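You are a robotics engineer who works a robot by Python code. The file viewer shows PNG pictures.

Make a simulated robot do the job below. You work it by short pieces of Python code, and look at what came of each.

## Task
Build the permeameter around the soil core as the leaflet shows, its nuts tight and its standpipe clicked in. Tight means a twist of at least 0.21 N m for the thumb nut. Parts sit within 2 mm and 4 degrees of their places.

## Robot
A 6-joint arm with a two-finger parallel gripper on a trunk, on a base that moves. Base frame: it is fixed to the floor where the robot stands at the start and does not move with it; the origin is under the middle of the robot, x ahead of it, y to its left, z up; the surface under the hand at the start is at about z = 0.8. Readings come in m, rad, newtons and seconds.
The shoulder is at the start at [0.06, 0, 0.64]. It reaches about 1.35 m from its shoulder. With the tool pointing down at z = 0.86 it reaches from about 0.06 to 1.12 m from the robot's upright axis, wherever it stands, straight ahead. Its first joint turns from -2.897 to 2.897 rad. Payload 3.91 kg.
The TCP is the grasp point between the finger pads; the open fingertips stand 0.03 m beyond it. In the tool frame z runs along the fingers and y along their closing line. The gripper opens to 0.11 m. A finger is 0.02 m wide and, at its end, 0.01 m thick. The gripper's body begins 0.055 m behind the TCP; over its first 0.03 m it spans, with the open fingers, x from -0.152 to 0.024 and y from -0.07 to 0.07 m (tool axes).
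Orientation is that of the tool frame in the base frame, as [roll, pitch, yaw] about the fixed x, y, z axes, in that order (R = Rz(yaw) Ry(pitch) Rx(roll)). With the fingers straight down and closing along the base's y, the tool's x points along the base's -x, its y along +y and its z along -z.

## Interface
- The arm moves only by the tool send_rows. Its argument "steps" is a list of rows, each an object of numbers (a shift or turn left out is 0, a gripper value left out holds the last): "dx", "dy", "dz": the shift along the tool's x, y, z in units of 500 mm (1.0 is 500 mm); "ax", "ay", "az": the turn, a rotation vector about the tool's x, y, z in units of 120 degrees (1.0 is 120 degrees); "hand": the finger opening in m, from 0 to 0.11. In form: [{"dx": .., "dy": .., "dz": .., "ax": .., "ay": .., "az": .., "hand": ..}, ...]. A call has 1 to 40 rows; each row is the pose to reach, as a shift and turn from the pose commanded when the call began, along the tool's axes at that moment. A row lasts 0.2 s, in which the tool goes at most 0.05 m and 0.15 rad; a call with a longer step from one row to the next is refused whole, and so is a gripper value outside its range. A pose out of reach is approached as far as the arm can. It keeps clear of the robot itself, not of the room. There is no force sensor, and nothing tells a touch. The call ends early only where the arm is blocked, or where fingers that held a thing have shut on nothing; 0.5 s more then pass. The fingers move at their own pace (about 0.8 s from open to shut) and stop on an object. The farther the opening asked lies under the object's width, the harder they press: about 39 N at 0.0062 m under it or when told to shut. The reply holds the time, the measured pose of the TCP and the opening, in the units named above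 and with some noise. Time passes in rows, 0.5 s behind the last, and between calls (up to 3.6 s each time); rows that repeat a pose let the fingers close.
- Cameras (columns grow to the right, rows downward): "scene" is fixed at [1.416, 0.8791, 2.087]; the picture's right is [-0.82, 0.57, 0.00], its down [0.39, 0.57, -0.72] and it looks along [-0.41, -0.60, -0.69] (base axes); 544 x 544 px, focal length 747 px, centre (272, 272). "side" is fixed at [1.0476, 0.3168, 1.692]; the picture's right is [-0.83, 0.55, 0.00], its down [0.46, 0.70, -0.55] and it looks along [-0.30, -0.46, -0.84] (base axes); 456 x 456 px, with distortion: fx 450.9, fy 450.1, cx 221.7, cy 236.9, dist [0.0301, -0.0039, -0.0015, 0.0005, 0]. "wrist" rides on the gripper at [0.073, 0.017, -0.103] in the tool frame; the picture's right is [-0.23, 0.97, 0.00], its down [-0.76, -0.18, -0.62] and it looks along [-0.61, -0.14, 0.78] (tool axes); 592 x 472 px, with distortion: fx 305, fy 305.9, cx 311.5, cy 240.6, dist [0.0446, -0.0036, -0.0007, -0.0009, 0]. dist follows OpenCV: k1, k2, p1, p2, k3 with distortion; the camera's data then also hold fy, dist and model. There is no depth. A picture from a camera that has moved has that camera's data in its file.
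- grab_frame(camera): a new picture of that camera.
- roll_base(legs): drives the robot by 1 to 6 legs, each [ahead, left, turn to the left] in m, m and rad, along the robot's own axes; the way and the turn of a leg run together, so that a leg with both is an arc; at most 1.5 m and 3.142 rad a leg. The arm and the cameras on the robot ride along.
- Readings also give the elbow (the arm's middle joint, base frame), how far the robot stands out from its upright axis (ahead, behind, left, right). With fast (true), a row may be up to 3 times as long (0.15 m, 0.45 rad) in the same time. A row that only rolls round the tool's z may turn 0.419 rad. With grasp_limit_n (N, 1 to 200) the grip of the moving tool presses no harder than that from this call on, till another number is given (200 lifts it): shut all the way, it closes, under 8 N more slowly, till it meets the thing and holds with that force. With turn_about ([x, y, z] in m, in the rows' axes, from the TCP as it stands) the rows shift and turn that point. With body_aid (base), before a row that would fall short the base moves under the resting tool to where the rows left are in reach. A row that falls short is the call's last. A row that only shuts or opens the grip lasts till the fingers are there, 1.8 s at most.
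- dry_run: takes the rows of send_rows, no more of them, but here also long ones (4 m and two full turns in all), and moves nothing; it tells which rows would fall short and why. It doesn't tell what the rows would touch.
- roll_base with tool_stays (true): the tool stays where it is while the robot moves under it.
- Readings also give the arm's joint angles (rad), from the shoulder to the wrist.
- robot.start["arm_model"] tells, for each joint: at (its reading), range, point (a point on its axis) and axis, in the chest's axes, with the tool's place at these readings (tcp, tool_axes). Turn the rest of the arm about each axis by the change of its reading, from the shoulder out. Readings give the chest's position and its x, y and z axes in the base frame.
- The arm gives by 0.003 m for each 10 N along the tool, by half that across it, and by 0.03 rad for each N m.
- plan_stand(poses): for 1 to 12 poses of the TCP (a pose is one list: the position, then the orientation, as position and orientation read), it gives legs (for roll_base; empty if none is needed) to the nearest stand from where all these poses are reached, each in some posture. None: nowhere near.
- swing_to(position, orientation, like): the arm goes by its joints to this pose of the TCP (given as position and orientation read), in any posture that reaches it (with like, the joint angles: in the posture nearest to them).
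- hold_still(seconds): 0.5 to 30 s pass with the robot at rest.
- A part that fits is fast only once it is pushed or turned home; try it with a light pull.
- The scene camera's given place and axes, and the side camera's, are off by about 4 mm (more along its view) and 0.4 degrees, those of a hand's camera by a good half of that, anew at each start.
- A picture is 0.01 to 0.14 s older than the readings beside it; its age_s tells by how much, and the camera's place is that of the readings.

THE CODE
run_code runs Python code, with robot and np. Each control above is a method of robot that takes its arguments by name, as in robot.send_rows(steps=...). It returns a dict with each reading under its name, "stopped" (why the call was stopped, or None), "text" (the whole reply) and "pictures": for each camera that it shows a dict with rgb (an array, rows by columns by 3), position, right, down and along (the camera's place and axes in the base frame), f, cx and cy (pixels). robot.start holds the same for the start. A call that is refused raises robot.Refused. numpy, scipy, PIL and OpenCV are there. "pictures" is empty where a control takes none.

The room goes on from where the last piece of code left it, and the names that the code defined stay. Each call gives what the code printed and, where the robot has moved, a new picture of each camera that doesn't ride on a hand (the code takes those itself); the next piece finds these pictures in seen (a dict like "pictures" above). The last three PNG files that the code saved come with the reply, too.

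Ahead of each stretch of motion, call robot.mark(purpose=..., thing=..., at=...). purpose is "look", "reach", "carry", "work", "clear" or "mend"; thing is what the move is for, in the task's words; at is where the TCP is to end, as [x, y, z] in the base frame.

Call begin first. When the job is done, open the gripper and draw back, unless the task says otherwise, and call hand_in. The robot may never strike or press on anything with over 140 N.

Request:
begin()

```text
The code runs in /workdir/runs/start0.
time_s: 0.0
position: [0.4789, -0.3512, 1.0777]
orientation: [3.14, -0.002, 3.142]
width: 0.1102
joint angles: [0.7, -0.082, 0.0, 1.648, 0.0, 1.576, -0.7]
elbow: [0.0569, 0.0003, 1.2344]
robot x, y, heading: [0.0024, -0.0001, 0.001]
stands out: [0.632, 0.305, 0.305, 0.422]
chest position: [0.062, -0.0015, 0.6388]
chest axes: [[1.0, 0.0, -0.0022], [0.0, 1.0, 0.0011], [0.0022, -0.0011, 1.0]]
at 0 s; pictures: scene, side
```

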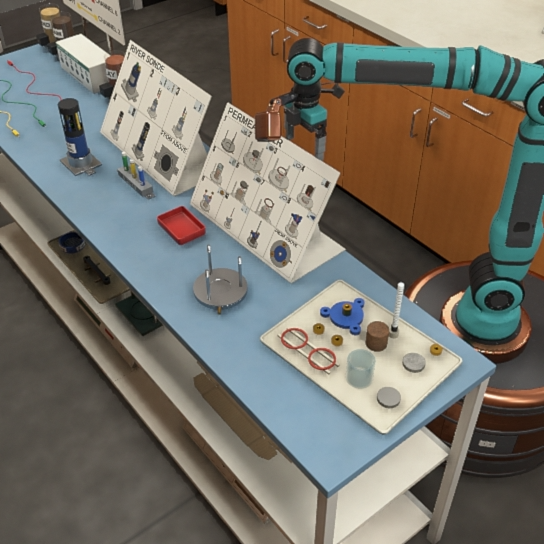

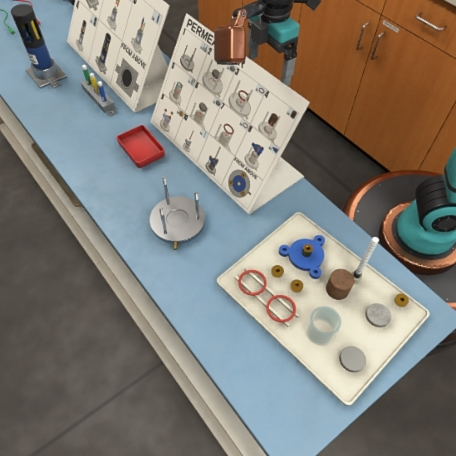

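```python
from PIL import Image
import cv2, os
print(os.getcwd())
print({k:(v if k not in('pictures',) else list(v)) for k,v in robot.start.items()})
def save(rgb,name,box=None,s=1):
    im=Image.fromarray(np.asarray(rgb).astype(np.uint8))
    if box: im=im.crop(box)
    if s!=1: im=im.resize((int(im.width*s),int(im.height*s)),Image.BICUBIC)
    im.save(name)
w=robot.grab_frame(camera='wrist')
print({k:(v if k!='pictures' else {c:{a:b for a,b in d.items() if a!='rgb'} for c,d in v.items()}) for k,v in w.items()})
save(w['pictures']['wrist']['rgb'],'w.png',s=2)
P=robot.start['pictures']
save(P['scene']['rgb'],'a.png',(180,90,350,290),6)
save(P['side']['rgb'],'b.png',(140,0,320,220),6)
```

```text
/workdir/runs/start0
{'stopped': None, 'text': 'time_s: 0.0\nposition: [0.4789, -0.3512, 1.0777]\norientation: [3.14, -0.002, 3.142]\nwidth: 0.1102\njoint angles: [0.7, -0.082, 0.0, 1.648, 0.0, 1.576, -0.7]\nelbow: [0.0569, 0.0003, 1.2344]\nrobot x, y, heading: [0.0024, -0.0001, 0.001]\nstands out: [0.632, 0.305, 0.305, 0.422]\nchest position: [0.062, -0.0015, 0.6388]\nchest axes: [[1.0, 0.0, -0.0022], [0.0, 1.0, 0.0011], [0.0022, -0.0011, 1.0]]', 'time_s': 0.0, 'position': [0.4789, -0.3512, 1.0777], 'orientation': [3.14, -0.002, 3.142], 'width': 0.1102, 'joint angles': [0.7, -0.082, 0.0, 1.648, 0.0, 1.576, -0.7], 'elbow': [0.0569, 0.0003, 1.2344], 'robot x, y, heading': [0.0024, -0.0001, 0.001], 'stands out': [0.632, 0.305, 0.305, 0.422], 'chest position': [0.062, -0.0015, 0.6388], 'chest axes': [[1.0, 0.0, -0.0022], [0.0, 1.0, 0.0011], [0.0022, -0.0011, 1.0]], 'pictures': ['scene', 'wrist', 'side'], 'arm_model': {'at': [0.70075, -0.08273, 0.0, 1.64707, 0.00087, 1.57603, -0.70058], 'range': [[-2.86234, 2.86234], [-1.46608, 2.05949], [0.0, 0.0], [0.03491, 2.56563], [-2.86234, 2.86234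], [-2.00713, 2.00713], [-3.00197, 3.00197]], 'point': [[-0.0011, 0.0005, -0.1493], [-0.0014, 0.0007, 0.0007], [-0.013, 0.0103, 0.1779], [-0.0049, 0.0032, 0.5952], [0.1286, -0.1095, 0.643], [0.413, -0.3494, 0.6463], [0.4132, -0.3495, 0.5763]], 'axis': [[0.0022, -0.0011, -1.0], [0.6448, 0.7644, 0.0006], [0.0, 0.0, 0.0], [0.6448, 0.7644, 0.0006], [0.7644, -0.6447, 0.0088], [0.6447, 0.7644, 0.0014], [0.0036, -0.0011, -1.0]], 'slides': [False, False, False, False, False, False, False], 'tcp': [0.4137, -0.3496, 0.4413], 'tool_axes': [[-1.0, 0.0001, -0.0036], [0.0001, 1.0, -0.0011], [0.0036, -0.0011, -1.0]]}}
{'stopped': None, 'text': 'taken', 'taken': '', 'pictures': {'wrist': {'position': array([ 0.4042, -0.3337,  1.1802]), 'right': array([ 2.286e-01,  9.735e-01, -6.000e-04]), 'down': array([ 0.7624, -0.1785,  0.6219]), 'along': array([ 0.6054, -0.1426, -0.7831]), 'f': 305.0, 'cx': 311.5, 'cy': 240.6, 'fy': 305.9, 'dist': array([ 0.0446, -0.0036, -0.0007, -0.0009,  0.    ]), 'model': 'radial', 'age_s': 0.025}}}
at 0 s; pictures: w.png, a.png, b.png
```

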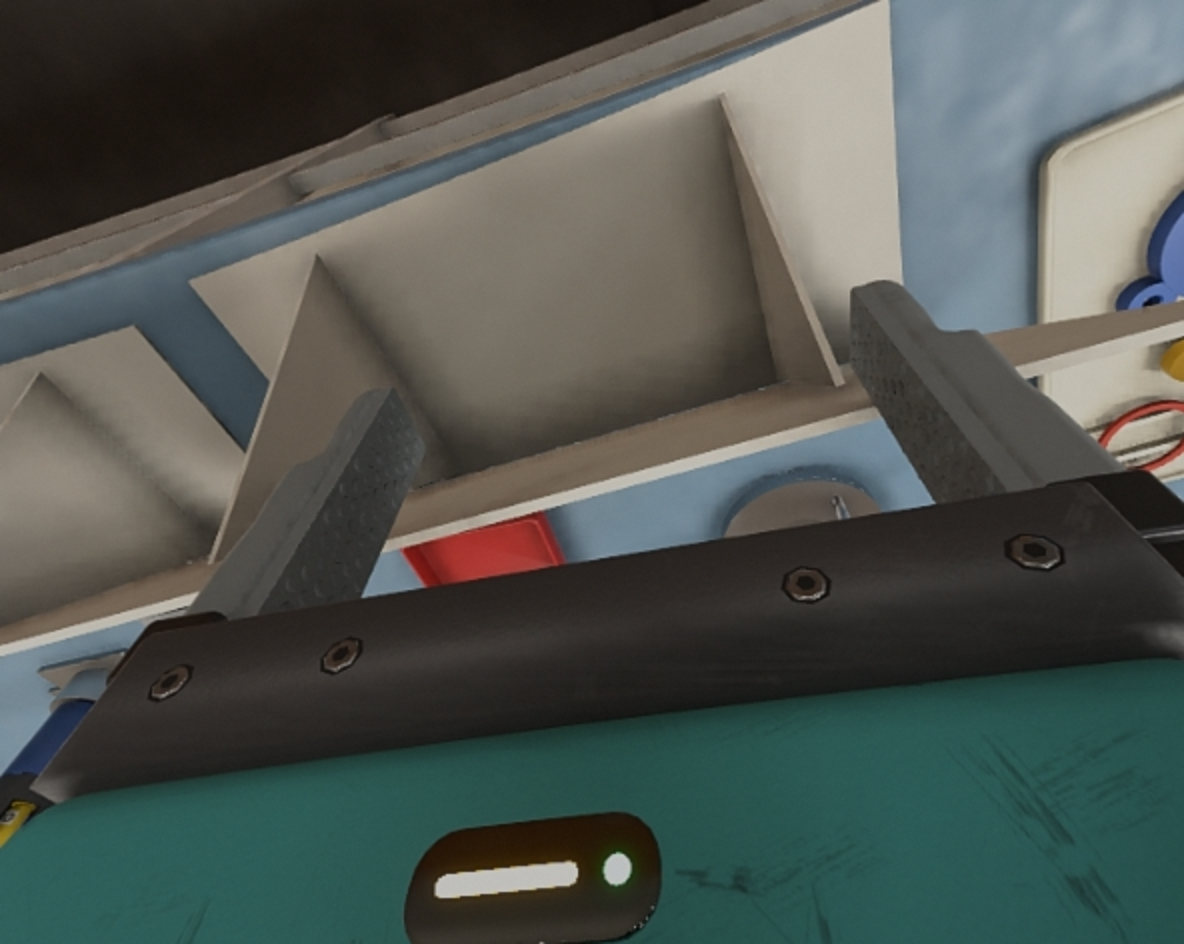

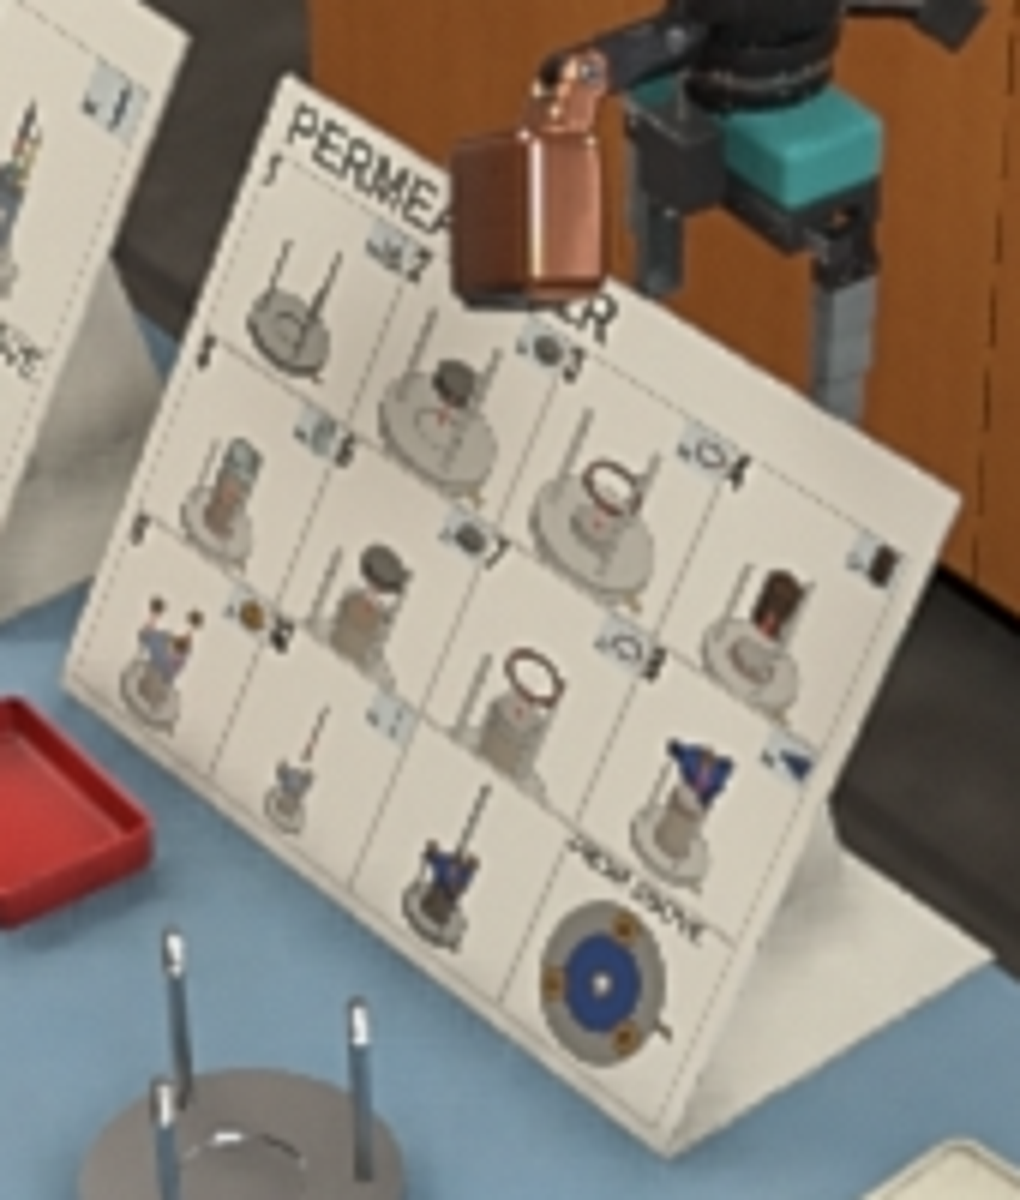

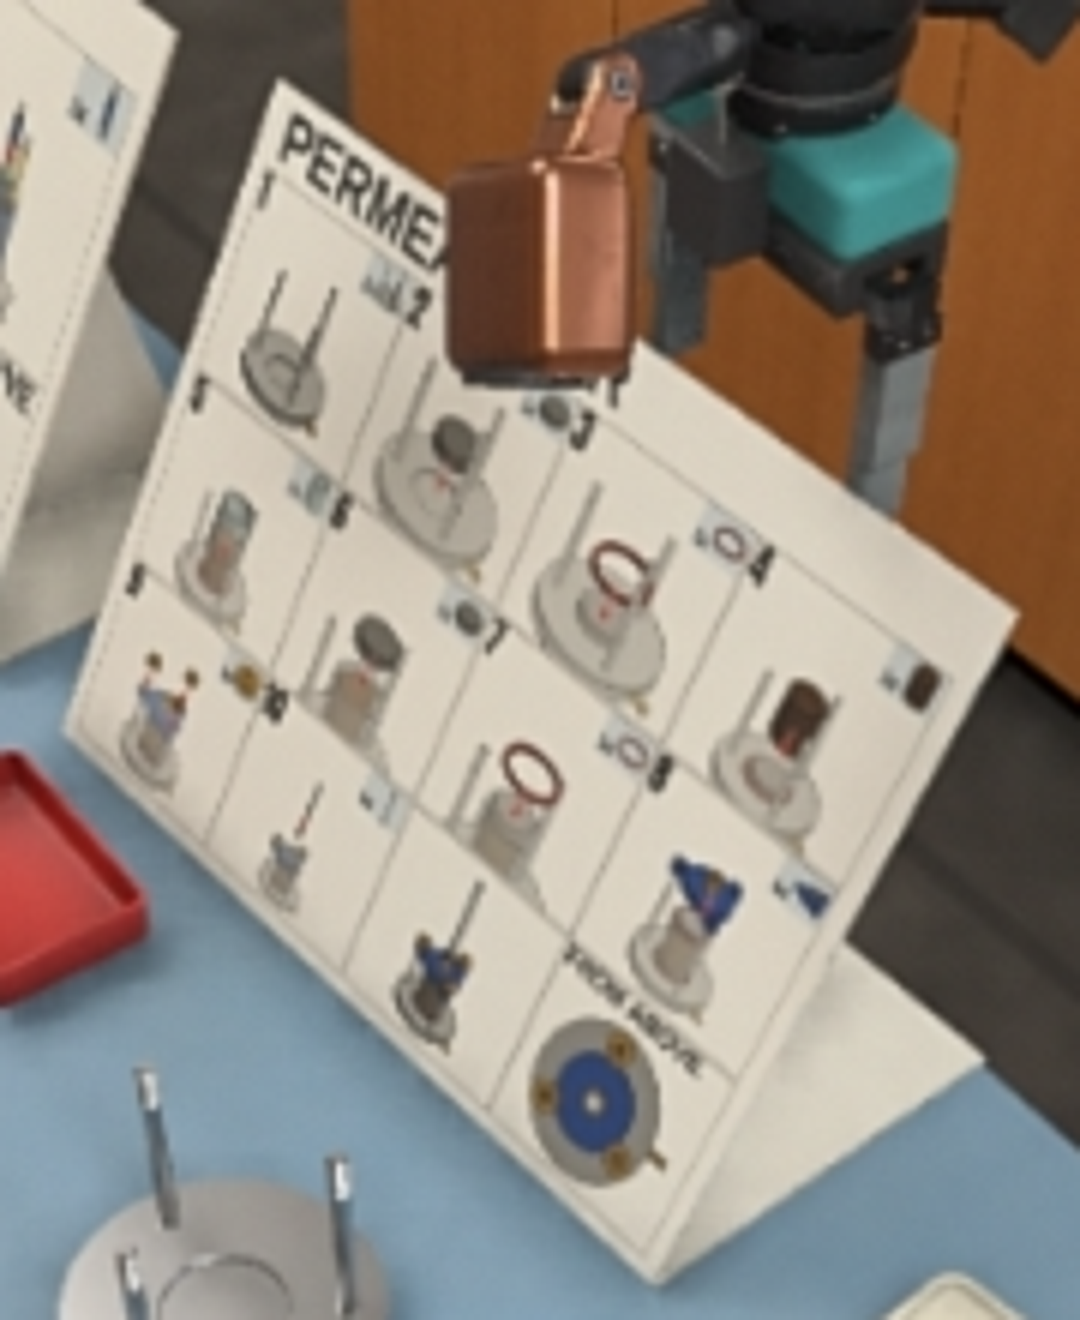

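```python
def avg(cam,n=8):
    acc=None
    for i in range(n):
        p=robot.grab_frame(camera=cam)['pictures'][cam]
        a=p['rgb'].astype(float)
        acc=a if acc is None else acc+a
    q=dict(p); q['rgb']=acc/n
    return q
S0=avg('scene',16); D0=avg('side',16)
print({k:v for k,v in S0.items() if k!='rgb'});print({k:v for k,v in D0.items() if k!='rgb'})
save(S0['rgb'],'a.png',(250,265,470,440),6)
save(D0['rgb'],'b.png',(210,205,440,410),6)
save(D0['rgb'],'c.png',(135,165,225,260),12)
```

```text
{'position': array([1.416 , 0.8791, 2.087 ]), 'right': array([-0.8234,  0.5675,  0.    ]), 'down': array([ 0.3913,  0.5678, -0.7242]), 'along': array([-0.411 , -0.5963, -0.6896]), 'f': 747.3, 'cx': 272.0, 'cy': 272.0, 'age_s': 0.066}
{'position': array([1.0476, 0.3168, 1.692 ]), 'right': array([-0.8335,  0.5526,  0.    ]), 'down': array([ 0.4628,  0.6981, -0.5463]), 'along': array([-0.3018, -0.4553, -0.8376]), 'f': 450.9, 'cx': 221.7, 'cy': 236.9, 'fy': 450.1, 'dist': array([ 0.0301, -0.0039, -0.0015,  0.0005,  0.    ]), 'model': 'radial', 'age_s': 0.072}
at 0 s; pictures: a.png, b.png, c.png
```

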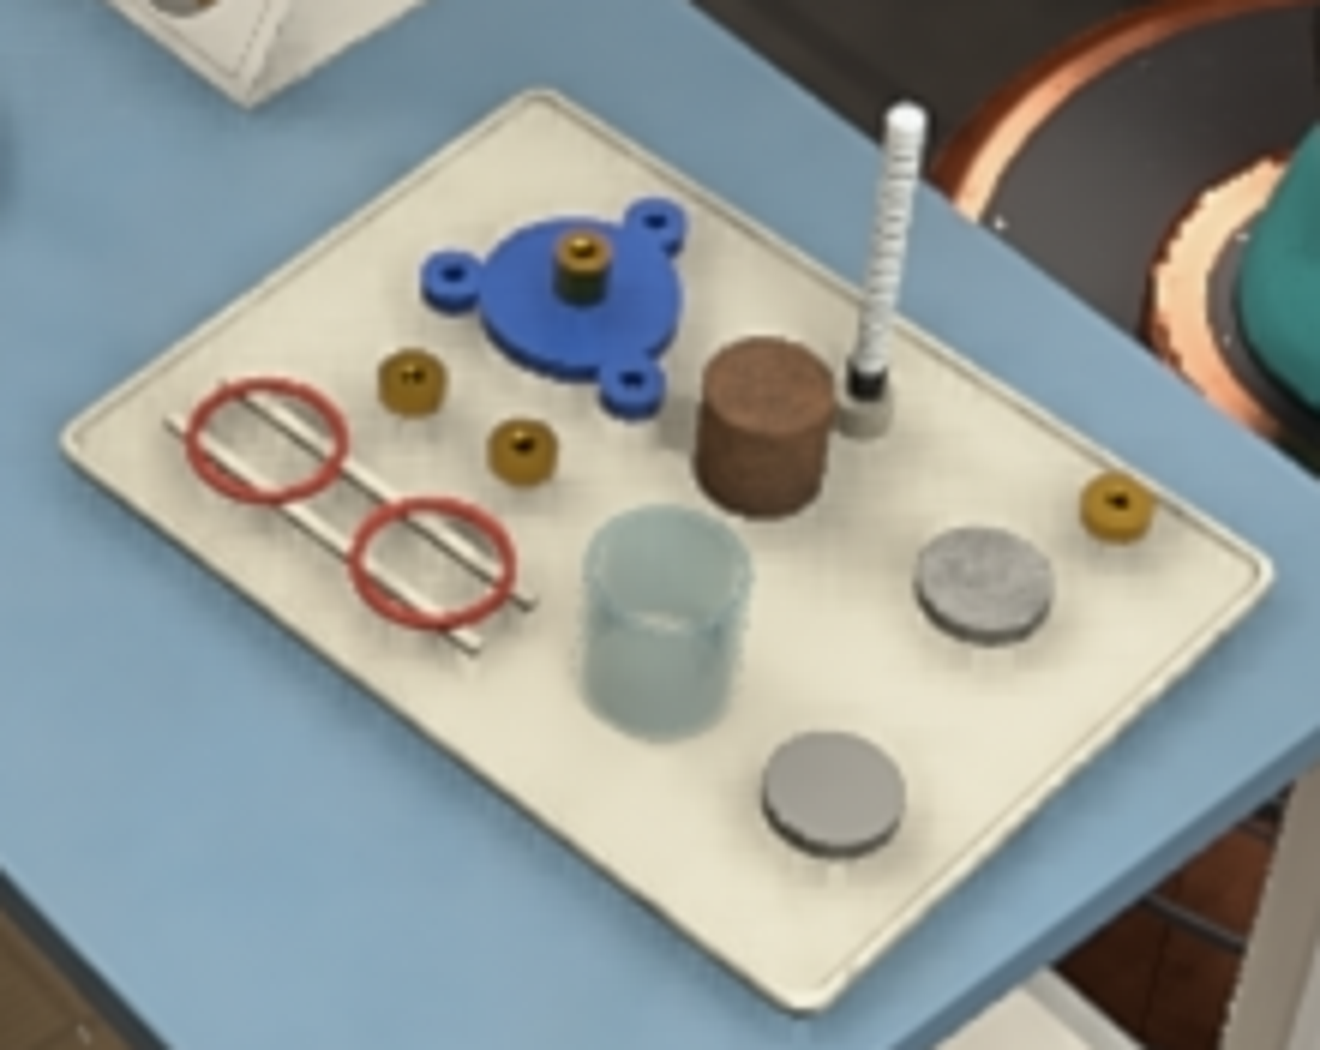

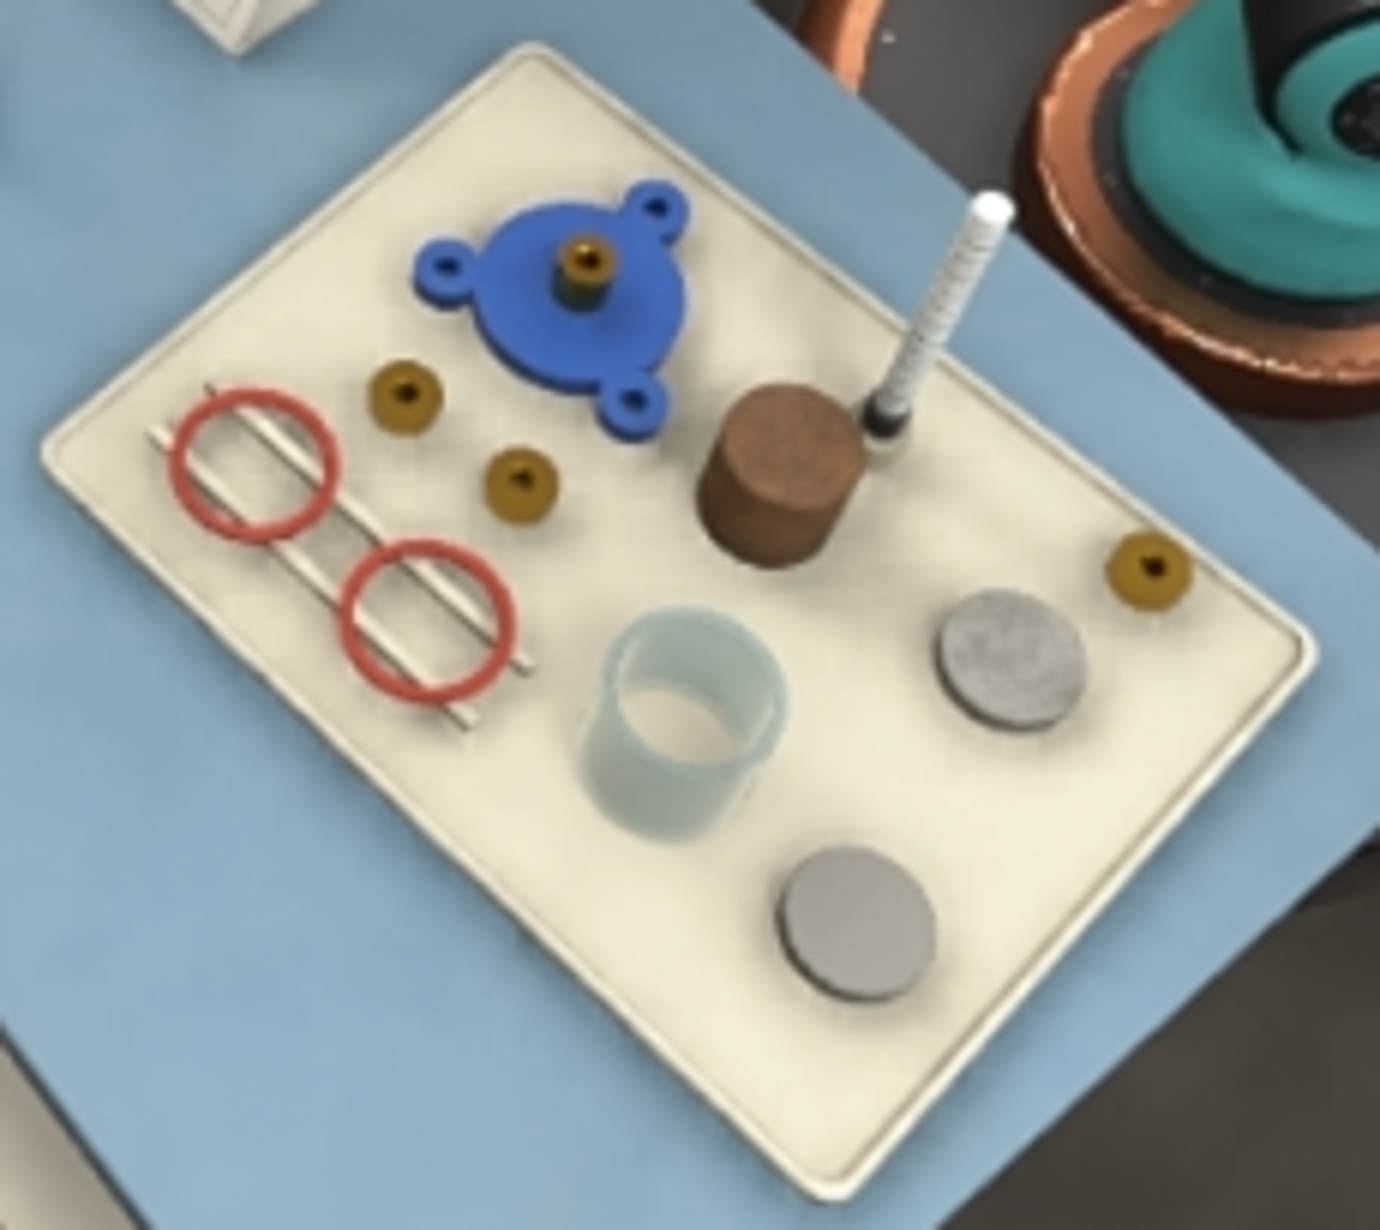

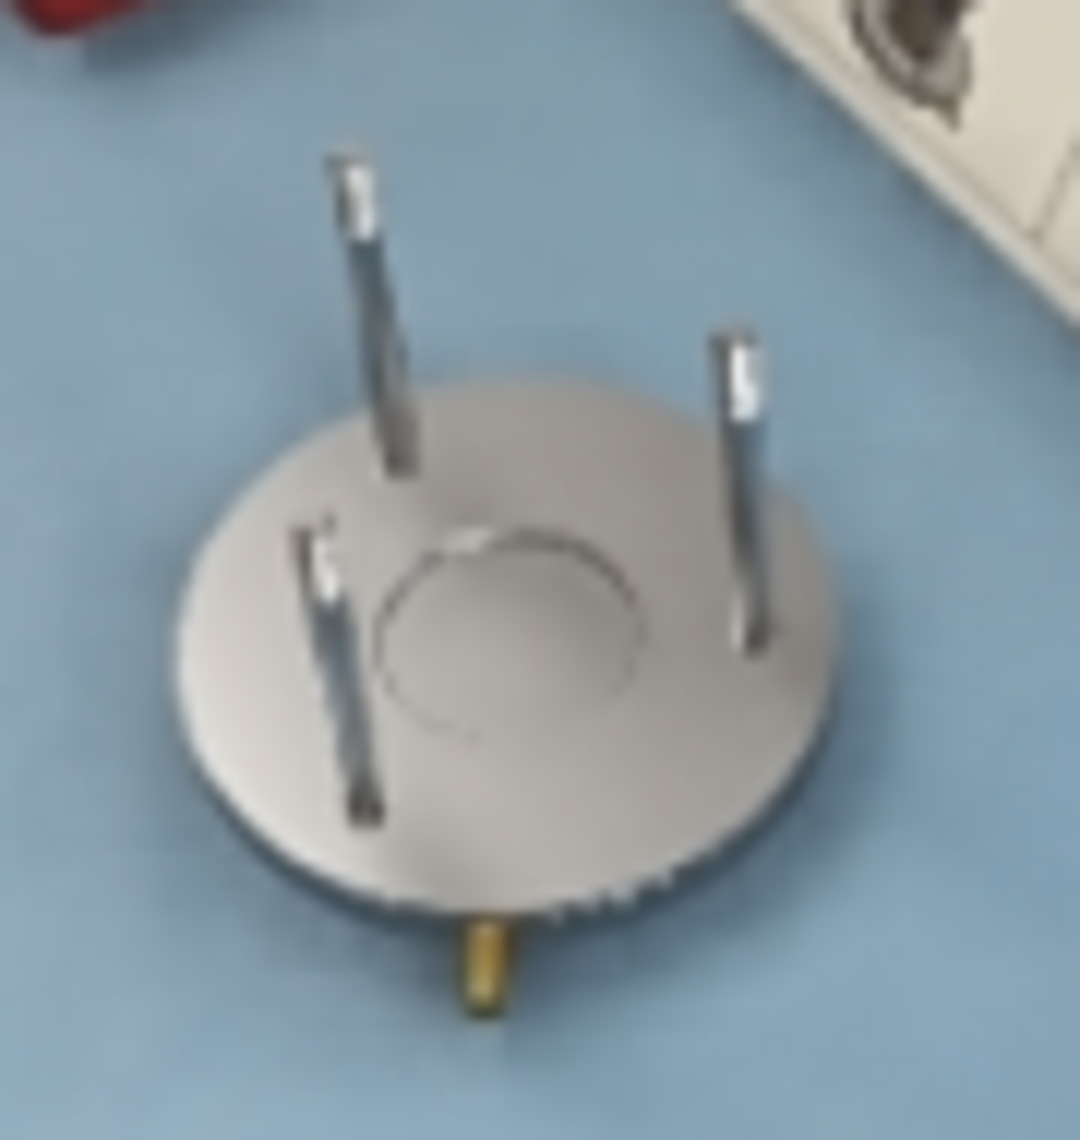

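```python
from scipy.spatial.transform import Rotation as Rot
from scipy.optimize import least_squares
np.set_printoptions(precision=4,suppress=True,linewidth=150)
def KD(c):
    K=np.array([[c['f'],0,c['cx']],[0,c.get('fy',c['f']),c['cy']],[0,0,1.]])
    return K,np.array(c.get('dist',np.zeros(5)),float)
def RC(c):
    R=np.array([c['right'],c['down'],c['along']],float)
    u,s,vt=np.linalg.svd(R); return u@vt
def proj(c,X):
    X=np.atleast_2d(np.array(X,float)); K,d=KD(c)
    Y=(X-np.array(c['position']))@RC(c).T
    x=Y[:,0]/Y[:,2]; y=Y[:,1]/Y[:,2]; r2=x*x+y*y
    k=1+d[0]*r2+d[1]*r2**2+d[4]*r2**3
    xd=x*k+2*d[2]*x*y+d[3]*(r2+2*x*x); yd=y*k+d[2]*(r2+2*y*y)+2*d[3]*x*y
    return np.c_[K[0,0]*xd+K[0,2],K[1,1]*yd+K[1,2]]
def ray(c,uv):
    K,d=KD(c)
    n=cv2.undistortPoints(np.array(uv,float).reshape(-1,1,2),K,d).reshape(-1,2)
    v=np.c_[n,np.ones(len(n))]@RC(c)
    return v/np.linalg.norm(v,axis=1,keepdims=True)
def onz(c,uv,z):
    v=ray(c,uv); p=np.array(c['position'])
    return p+v*((z-p[2])/v[:,2])[:,None]
def tri(*obs):
    A=np.zeros((3,3));b=np.zeros(3)
    for c,uv in obs:
        v=ray(c,uv)[0];M=np.eye(3)-np.outer(v,v);A+=M;b+=M@np.array(c['position'])
    X=np.linalg.solve(A,b)
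    return X,[float(np.linalg.norm(proj(c,X)[0]-np.array(uv).ravel()).round(2)) for c,uv in obs]
sa=lambda x,y:(250+x/6-.5,265+y/6-.5)
sb=lambda x,y:(210+x/6-.5,205+y/6-.5)
pts={'capport':((582,250),(587,258)),'lugA':((452,274),(446,264)),'lugB':((655,221),(657,206)),'lugC':((632,379),(634,400)),
'nut1':((412,375),(406,392)),'nut2':((523,444),(522,479)),'nut3':((1118,499),(1153,566)),'core':((768,383),(793,446)),
'pipe':((906,116),(993,208)),'stoneA':((985,578),(1013,654)),'stoneB':((834,787),(859,917)),'tube':((668,566),(695,691)),
'ring1':((267,440),(255,466)),'ring2':((433,563),(427,621)),'trayN':((541,90),(531,42)),'trayW':((62,440),(42,456)),'trayS':((806,1010),(833,1198)),'trayE':((1272,570),(1318,652))}
for k,(a,b) in pts.items(): print(k,*tri((S0,sa(*a)),(D0,sb(*b))))
la=lambda x,y:(180+x/6-.5,90+y/6-.5); lb=lambda x,y:(140+x/6-.5,y/6-.5)
cs=[((285,72),(278,78)),((960,497),(1017,612)),((668,1160),(655,1285)),((62,685),(64,733))]
for a,b in cs: print(tri((S0,la(*a)),(D0,lb(*b))))
for nm,c,f,i in(('a.png',S0,la,0),('b.png',D0,lb,1)):
    H=cv2.getPerspectiveTransform(np.float32([f(*q[i]) for q in cs]),np.float32([[0,0],[1400,0],[1400,1150],[0,1150]]))
    save(np.clip(cv2.warpPerspective(c['rgb'],H,(1400,1150),flags=cv2.INTER_LANCZOS4),0,255),nm)
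save(S0['rgb'],'c.png',(180,235,265,325),12)
```

```text
capport [ 0.5792 -0.029   0.81  ] [1.11, 1.16]
lugA [ 0.6127 -0.0679  0.7828] [1.23, 1.26]
lugB [ 0.5275 -0.0428  0.7846] [0.86, 0.89]
lugC [0.5944 0.0225 0.7907] [1.27, 1.32]
nut1 [ 0.6652 -0.0263  0.7936] [1.4, 1.44]
nut2 [0.6521 0.0267 0.7941] [1.38, 1.44]
nut3 [0.488  0.1801 0.7998] [1.17, 1.27]
core [0.5813 0.0821 0.8344] [1.23, 1.32]
pipe [0.5284 0.0817 0.9451] [0.87, 1.0]
stoneA [0.5507 0.1765 0.7934] [1.13, 1.21]
stoneB [0.6619 0.2181 0.7953] [1.46, 1.57]
tube [0.6774 0.1374 0.8482] [1.47, 1.6]
ring1 [ 0.7308 -0.0321  0.7928] [1.55, 1.59]
ring2 [0.7154 0.0524 0.7923] [1.6, 1.67]
trayN [ 0.5068 -0.1429  0.7666] [1.19, 1.2]
trayW [ 0.7934 -0.0807  0.7885] [1.72, 1.76]
trayS [0.7288 0.2809 0.7893] [1.66, 1.8]
trayE [0.4607 0.2349 0.794 ] [1.14, 1.25]
(array([ 0.6031, -0.4912,  1.1449]), [1.27, 1.59])
(array([ 0.4434, -0.2441,  1.0141]), [0.0, 0.0])
(array([ 0.6127, -0.2085,  0.7617]), [1.39, 1.39])
(array([ 0.6699, -0.618 ,  0.7798]), [1.93, 1.95])
at 0 s; pictures: a.png, b.png, c.png
```

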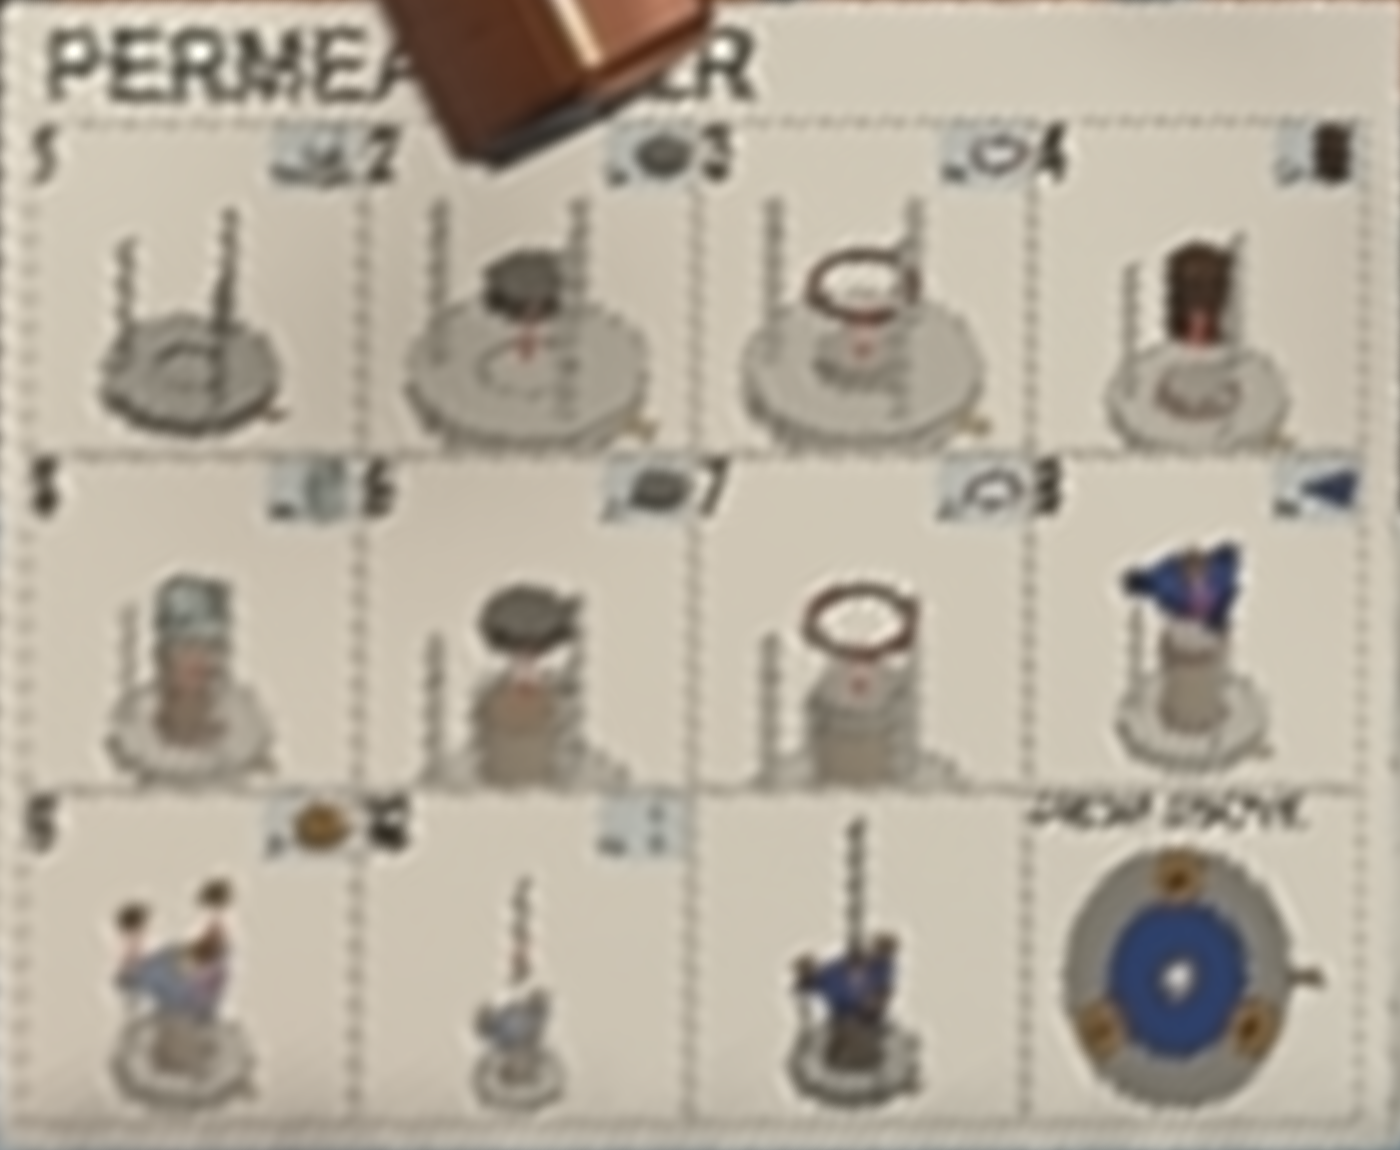

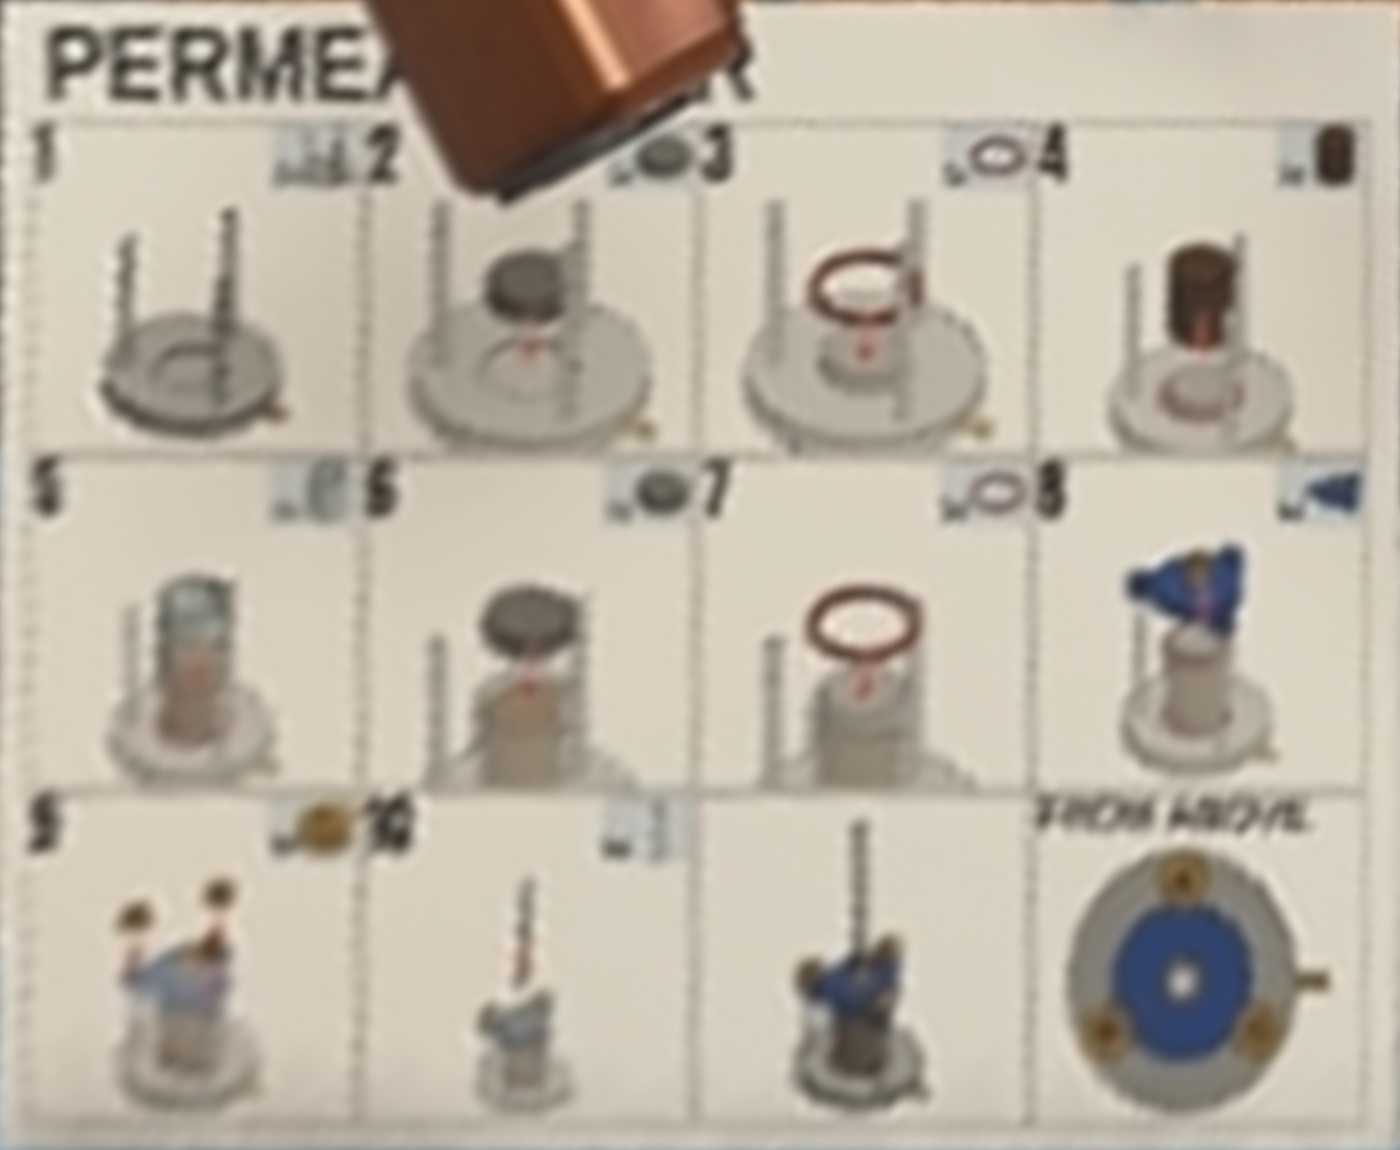

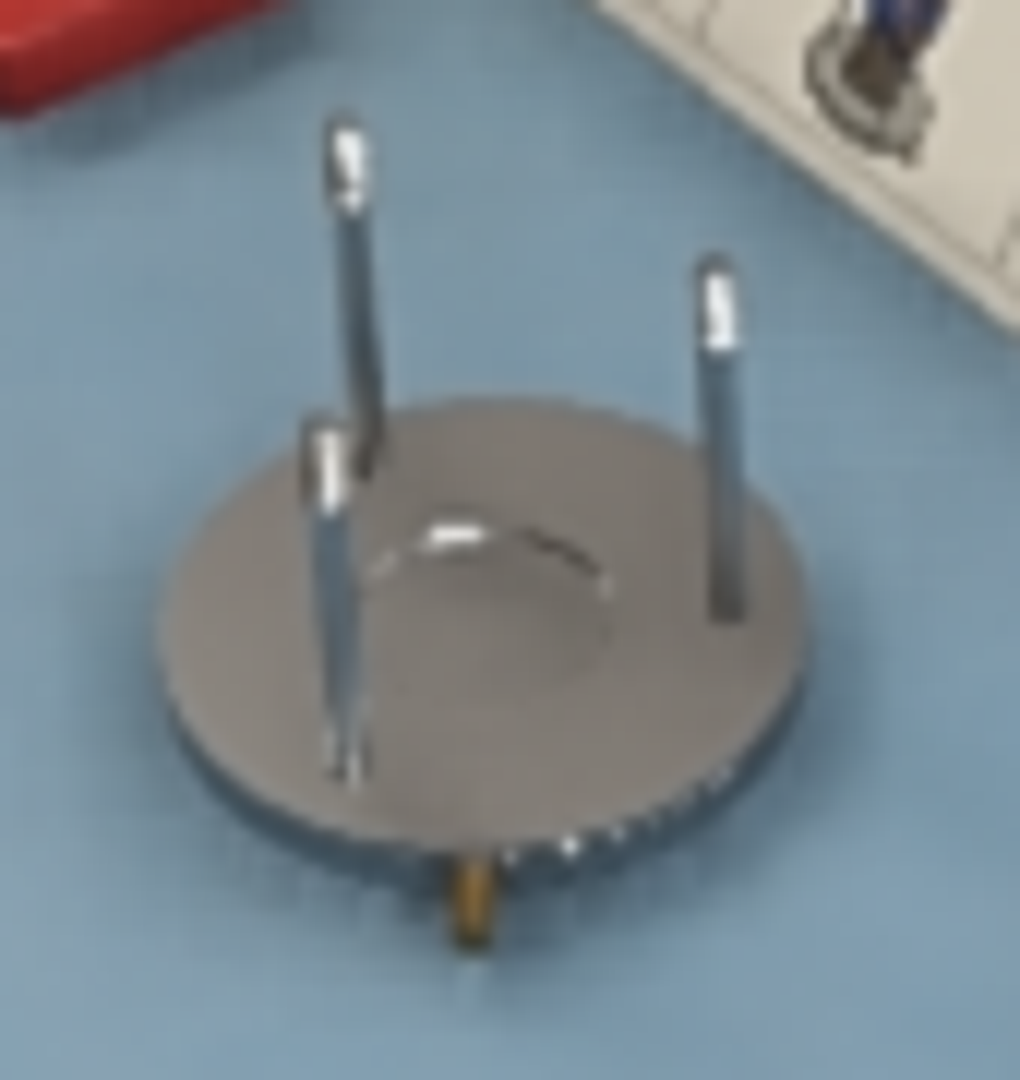

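```python
W0=avg('wrist',12)
save(W0['rgb'],'a.png',(340,0,592,280),5)
save(S0['rgb'],'b.png',(235,25,365,175),8)
save(D0['rgb'],'c.png',(200,0,330,100),9)
w2=lambda x,y:(x/2-.5,y/2-.5)
print(tri((S0,sa(452,274)),(D0,sb(446,264)),(W0,w2(1153,298))))
print(tri((S0,sa(541,90)),(D0,sb(531,42)),(W0,w2(1047,150))))
bs=lambda x,y:(180+x/12-.5,235+y/12-.5); bd=lambda x,y:(135+x/12-.5,165+y/12-.5)
print(tri((S0,bs(727,615)),(D0,bd(752,642)),(W0,w2(837,498))))
for z in (0.80,0.81,0.82):
    print(z,onz(S0,[bs(727,615),bs(368,470),bs(348,780),bs(485,622)],z),onz(D0,[bd(752,642),bd(398,465),bd(366,812),bd(508,642)],z),sep='\n')
```

```text
(array([ 0.6261, -0.0536,  0.8078]), [1.8, 2.05, 0.91])
(array([ 0.5264, -0.1241,  0.7969]), [2.05, 1.75, 1.32])
(array([ 0.746 , -0.2393,  0.8057]), [2.37, 1.58, 1.29])
0.8
[[ 0.7411 -0.2379  0.8   ]
 [ 0.7792 -0.3163  0.8   ]
 [ 0.8291 -0.2415  0.8   ]
 [ 0.7828 -0.2642  0.8   ]]
[[ 0.7455 -0.2467  0.8   ]
 [ 0.7827 -0.3254  0.8   ]
 [ 0.8311 -0.2538  0.8   ]
 [ 0.7866 -0.274   0.8   ]]
0.81
[[ 0.7463 -0.2293  0.81  ]
 [ 0.7842 -0.307   0.81  ]
 [ 0.8337 -0.2328  0.81  ]
 [ 0.7877 -0.2554  0.81  ]]
[[ 0.7489 -0.2404  0.81  ]
 [ 0.7857 -0.3182  0.81  ]
 [ 0.8335 -0.2474  0.81  ]
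 [ 0.7896 -0.2674  0.81  ]]
0.82
[[ 0.7516 -0.2206  0.82  ]
 [ 0.7891 -0.2977  0.82  ]
 [ 0.8382 -0.2241  0.82  ]
 [ 0.7927 -0.2465  0.82  ]]
[[ 0.7523 -0.2341  0.82  ]
 [ 0.7887 -0.311   0.82  ]
 [ 0.8359 -0.241   0.82  ]
 [ 0.7925 -0.2607  0.82  ]]
at 0 s; pictures: a.png, b.png, c.png
```

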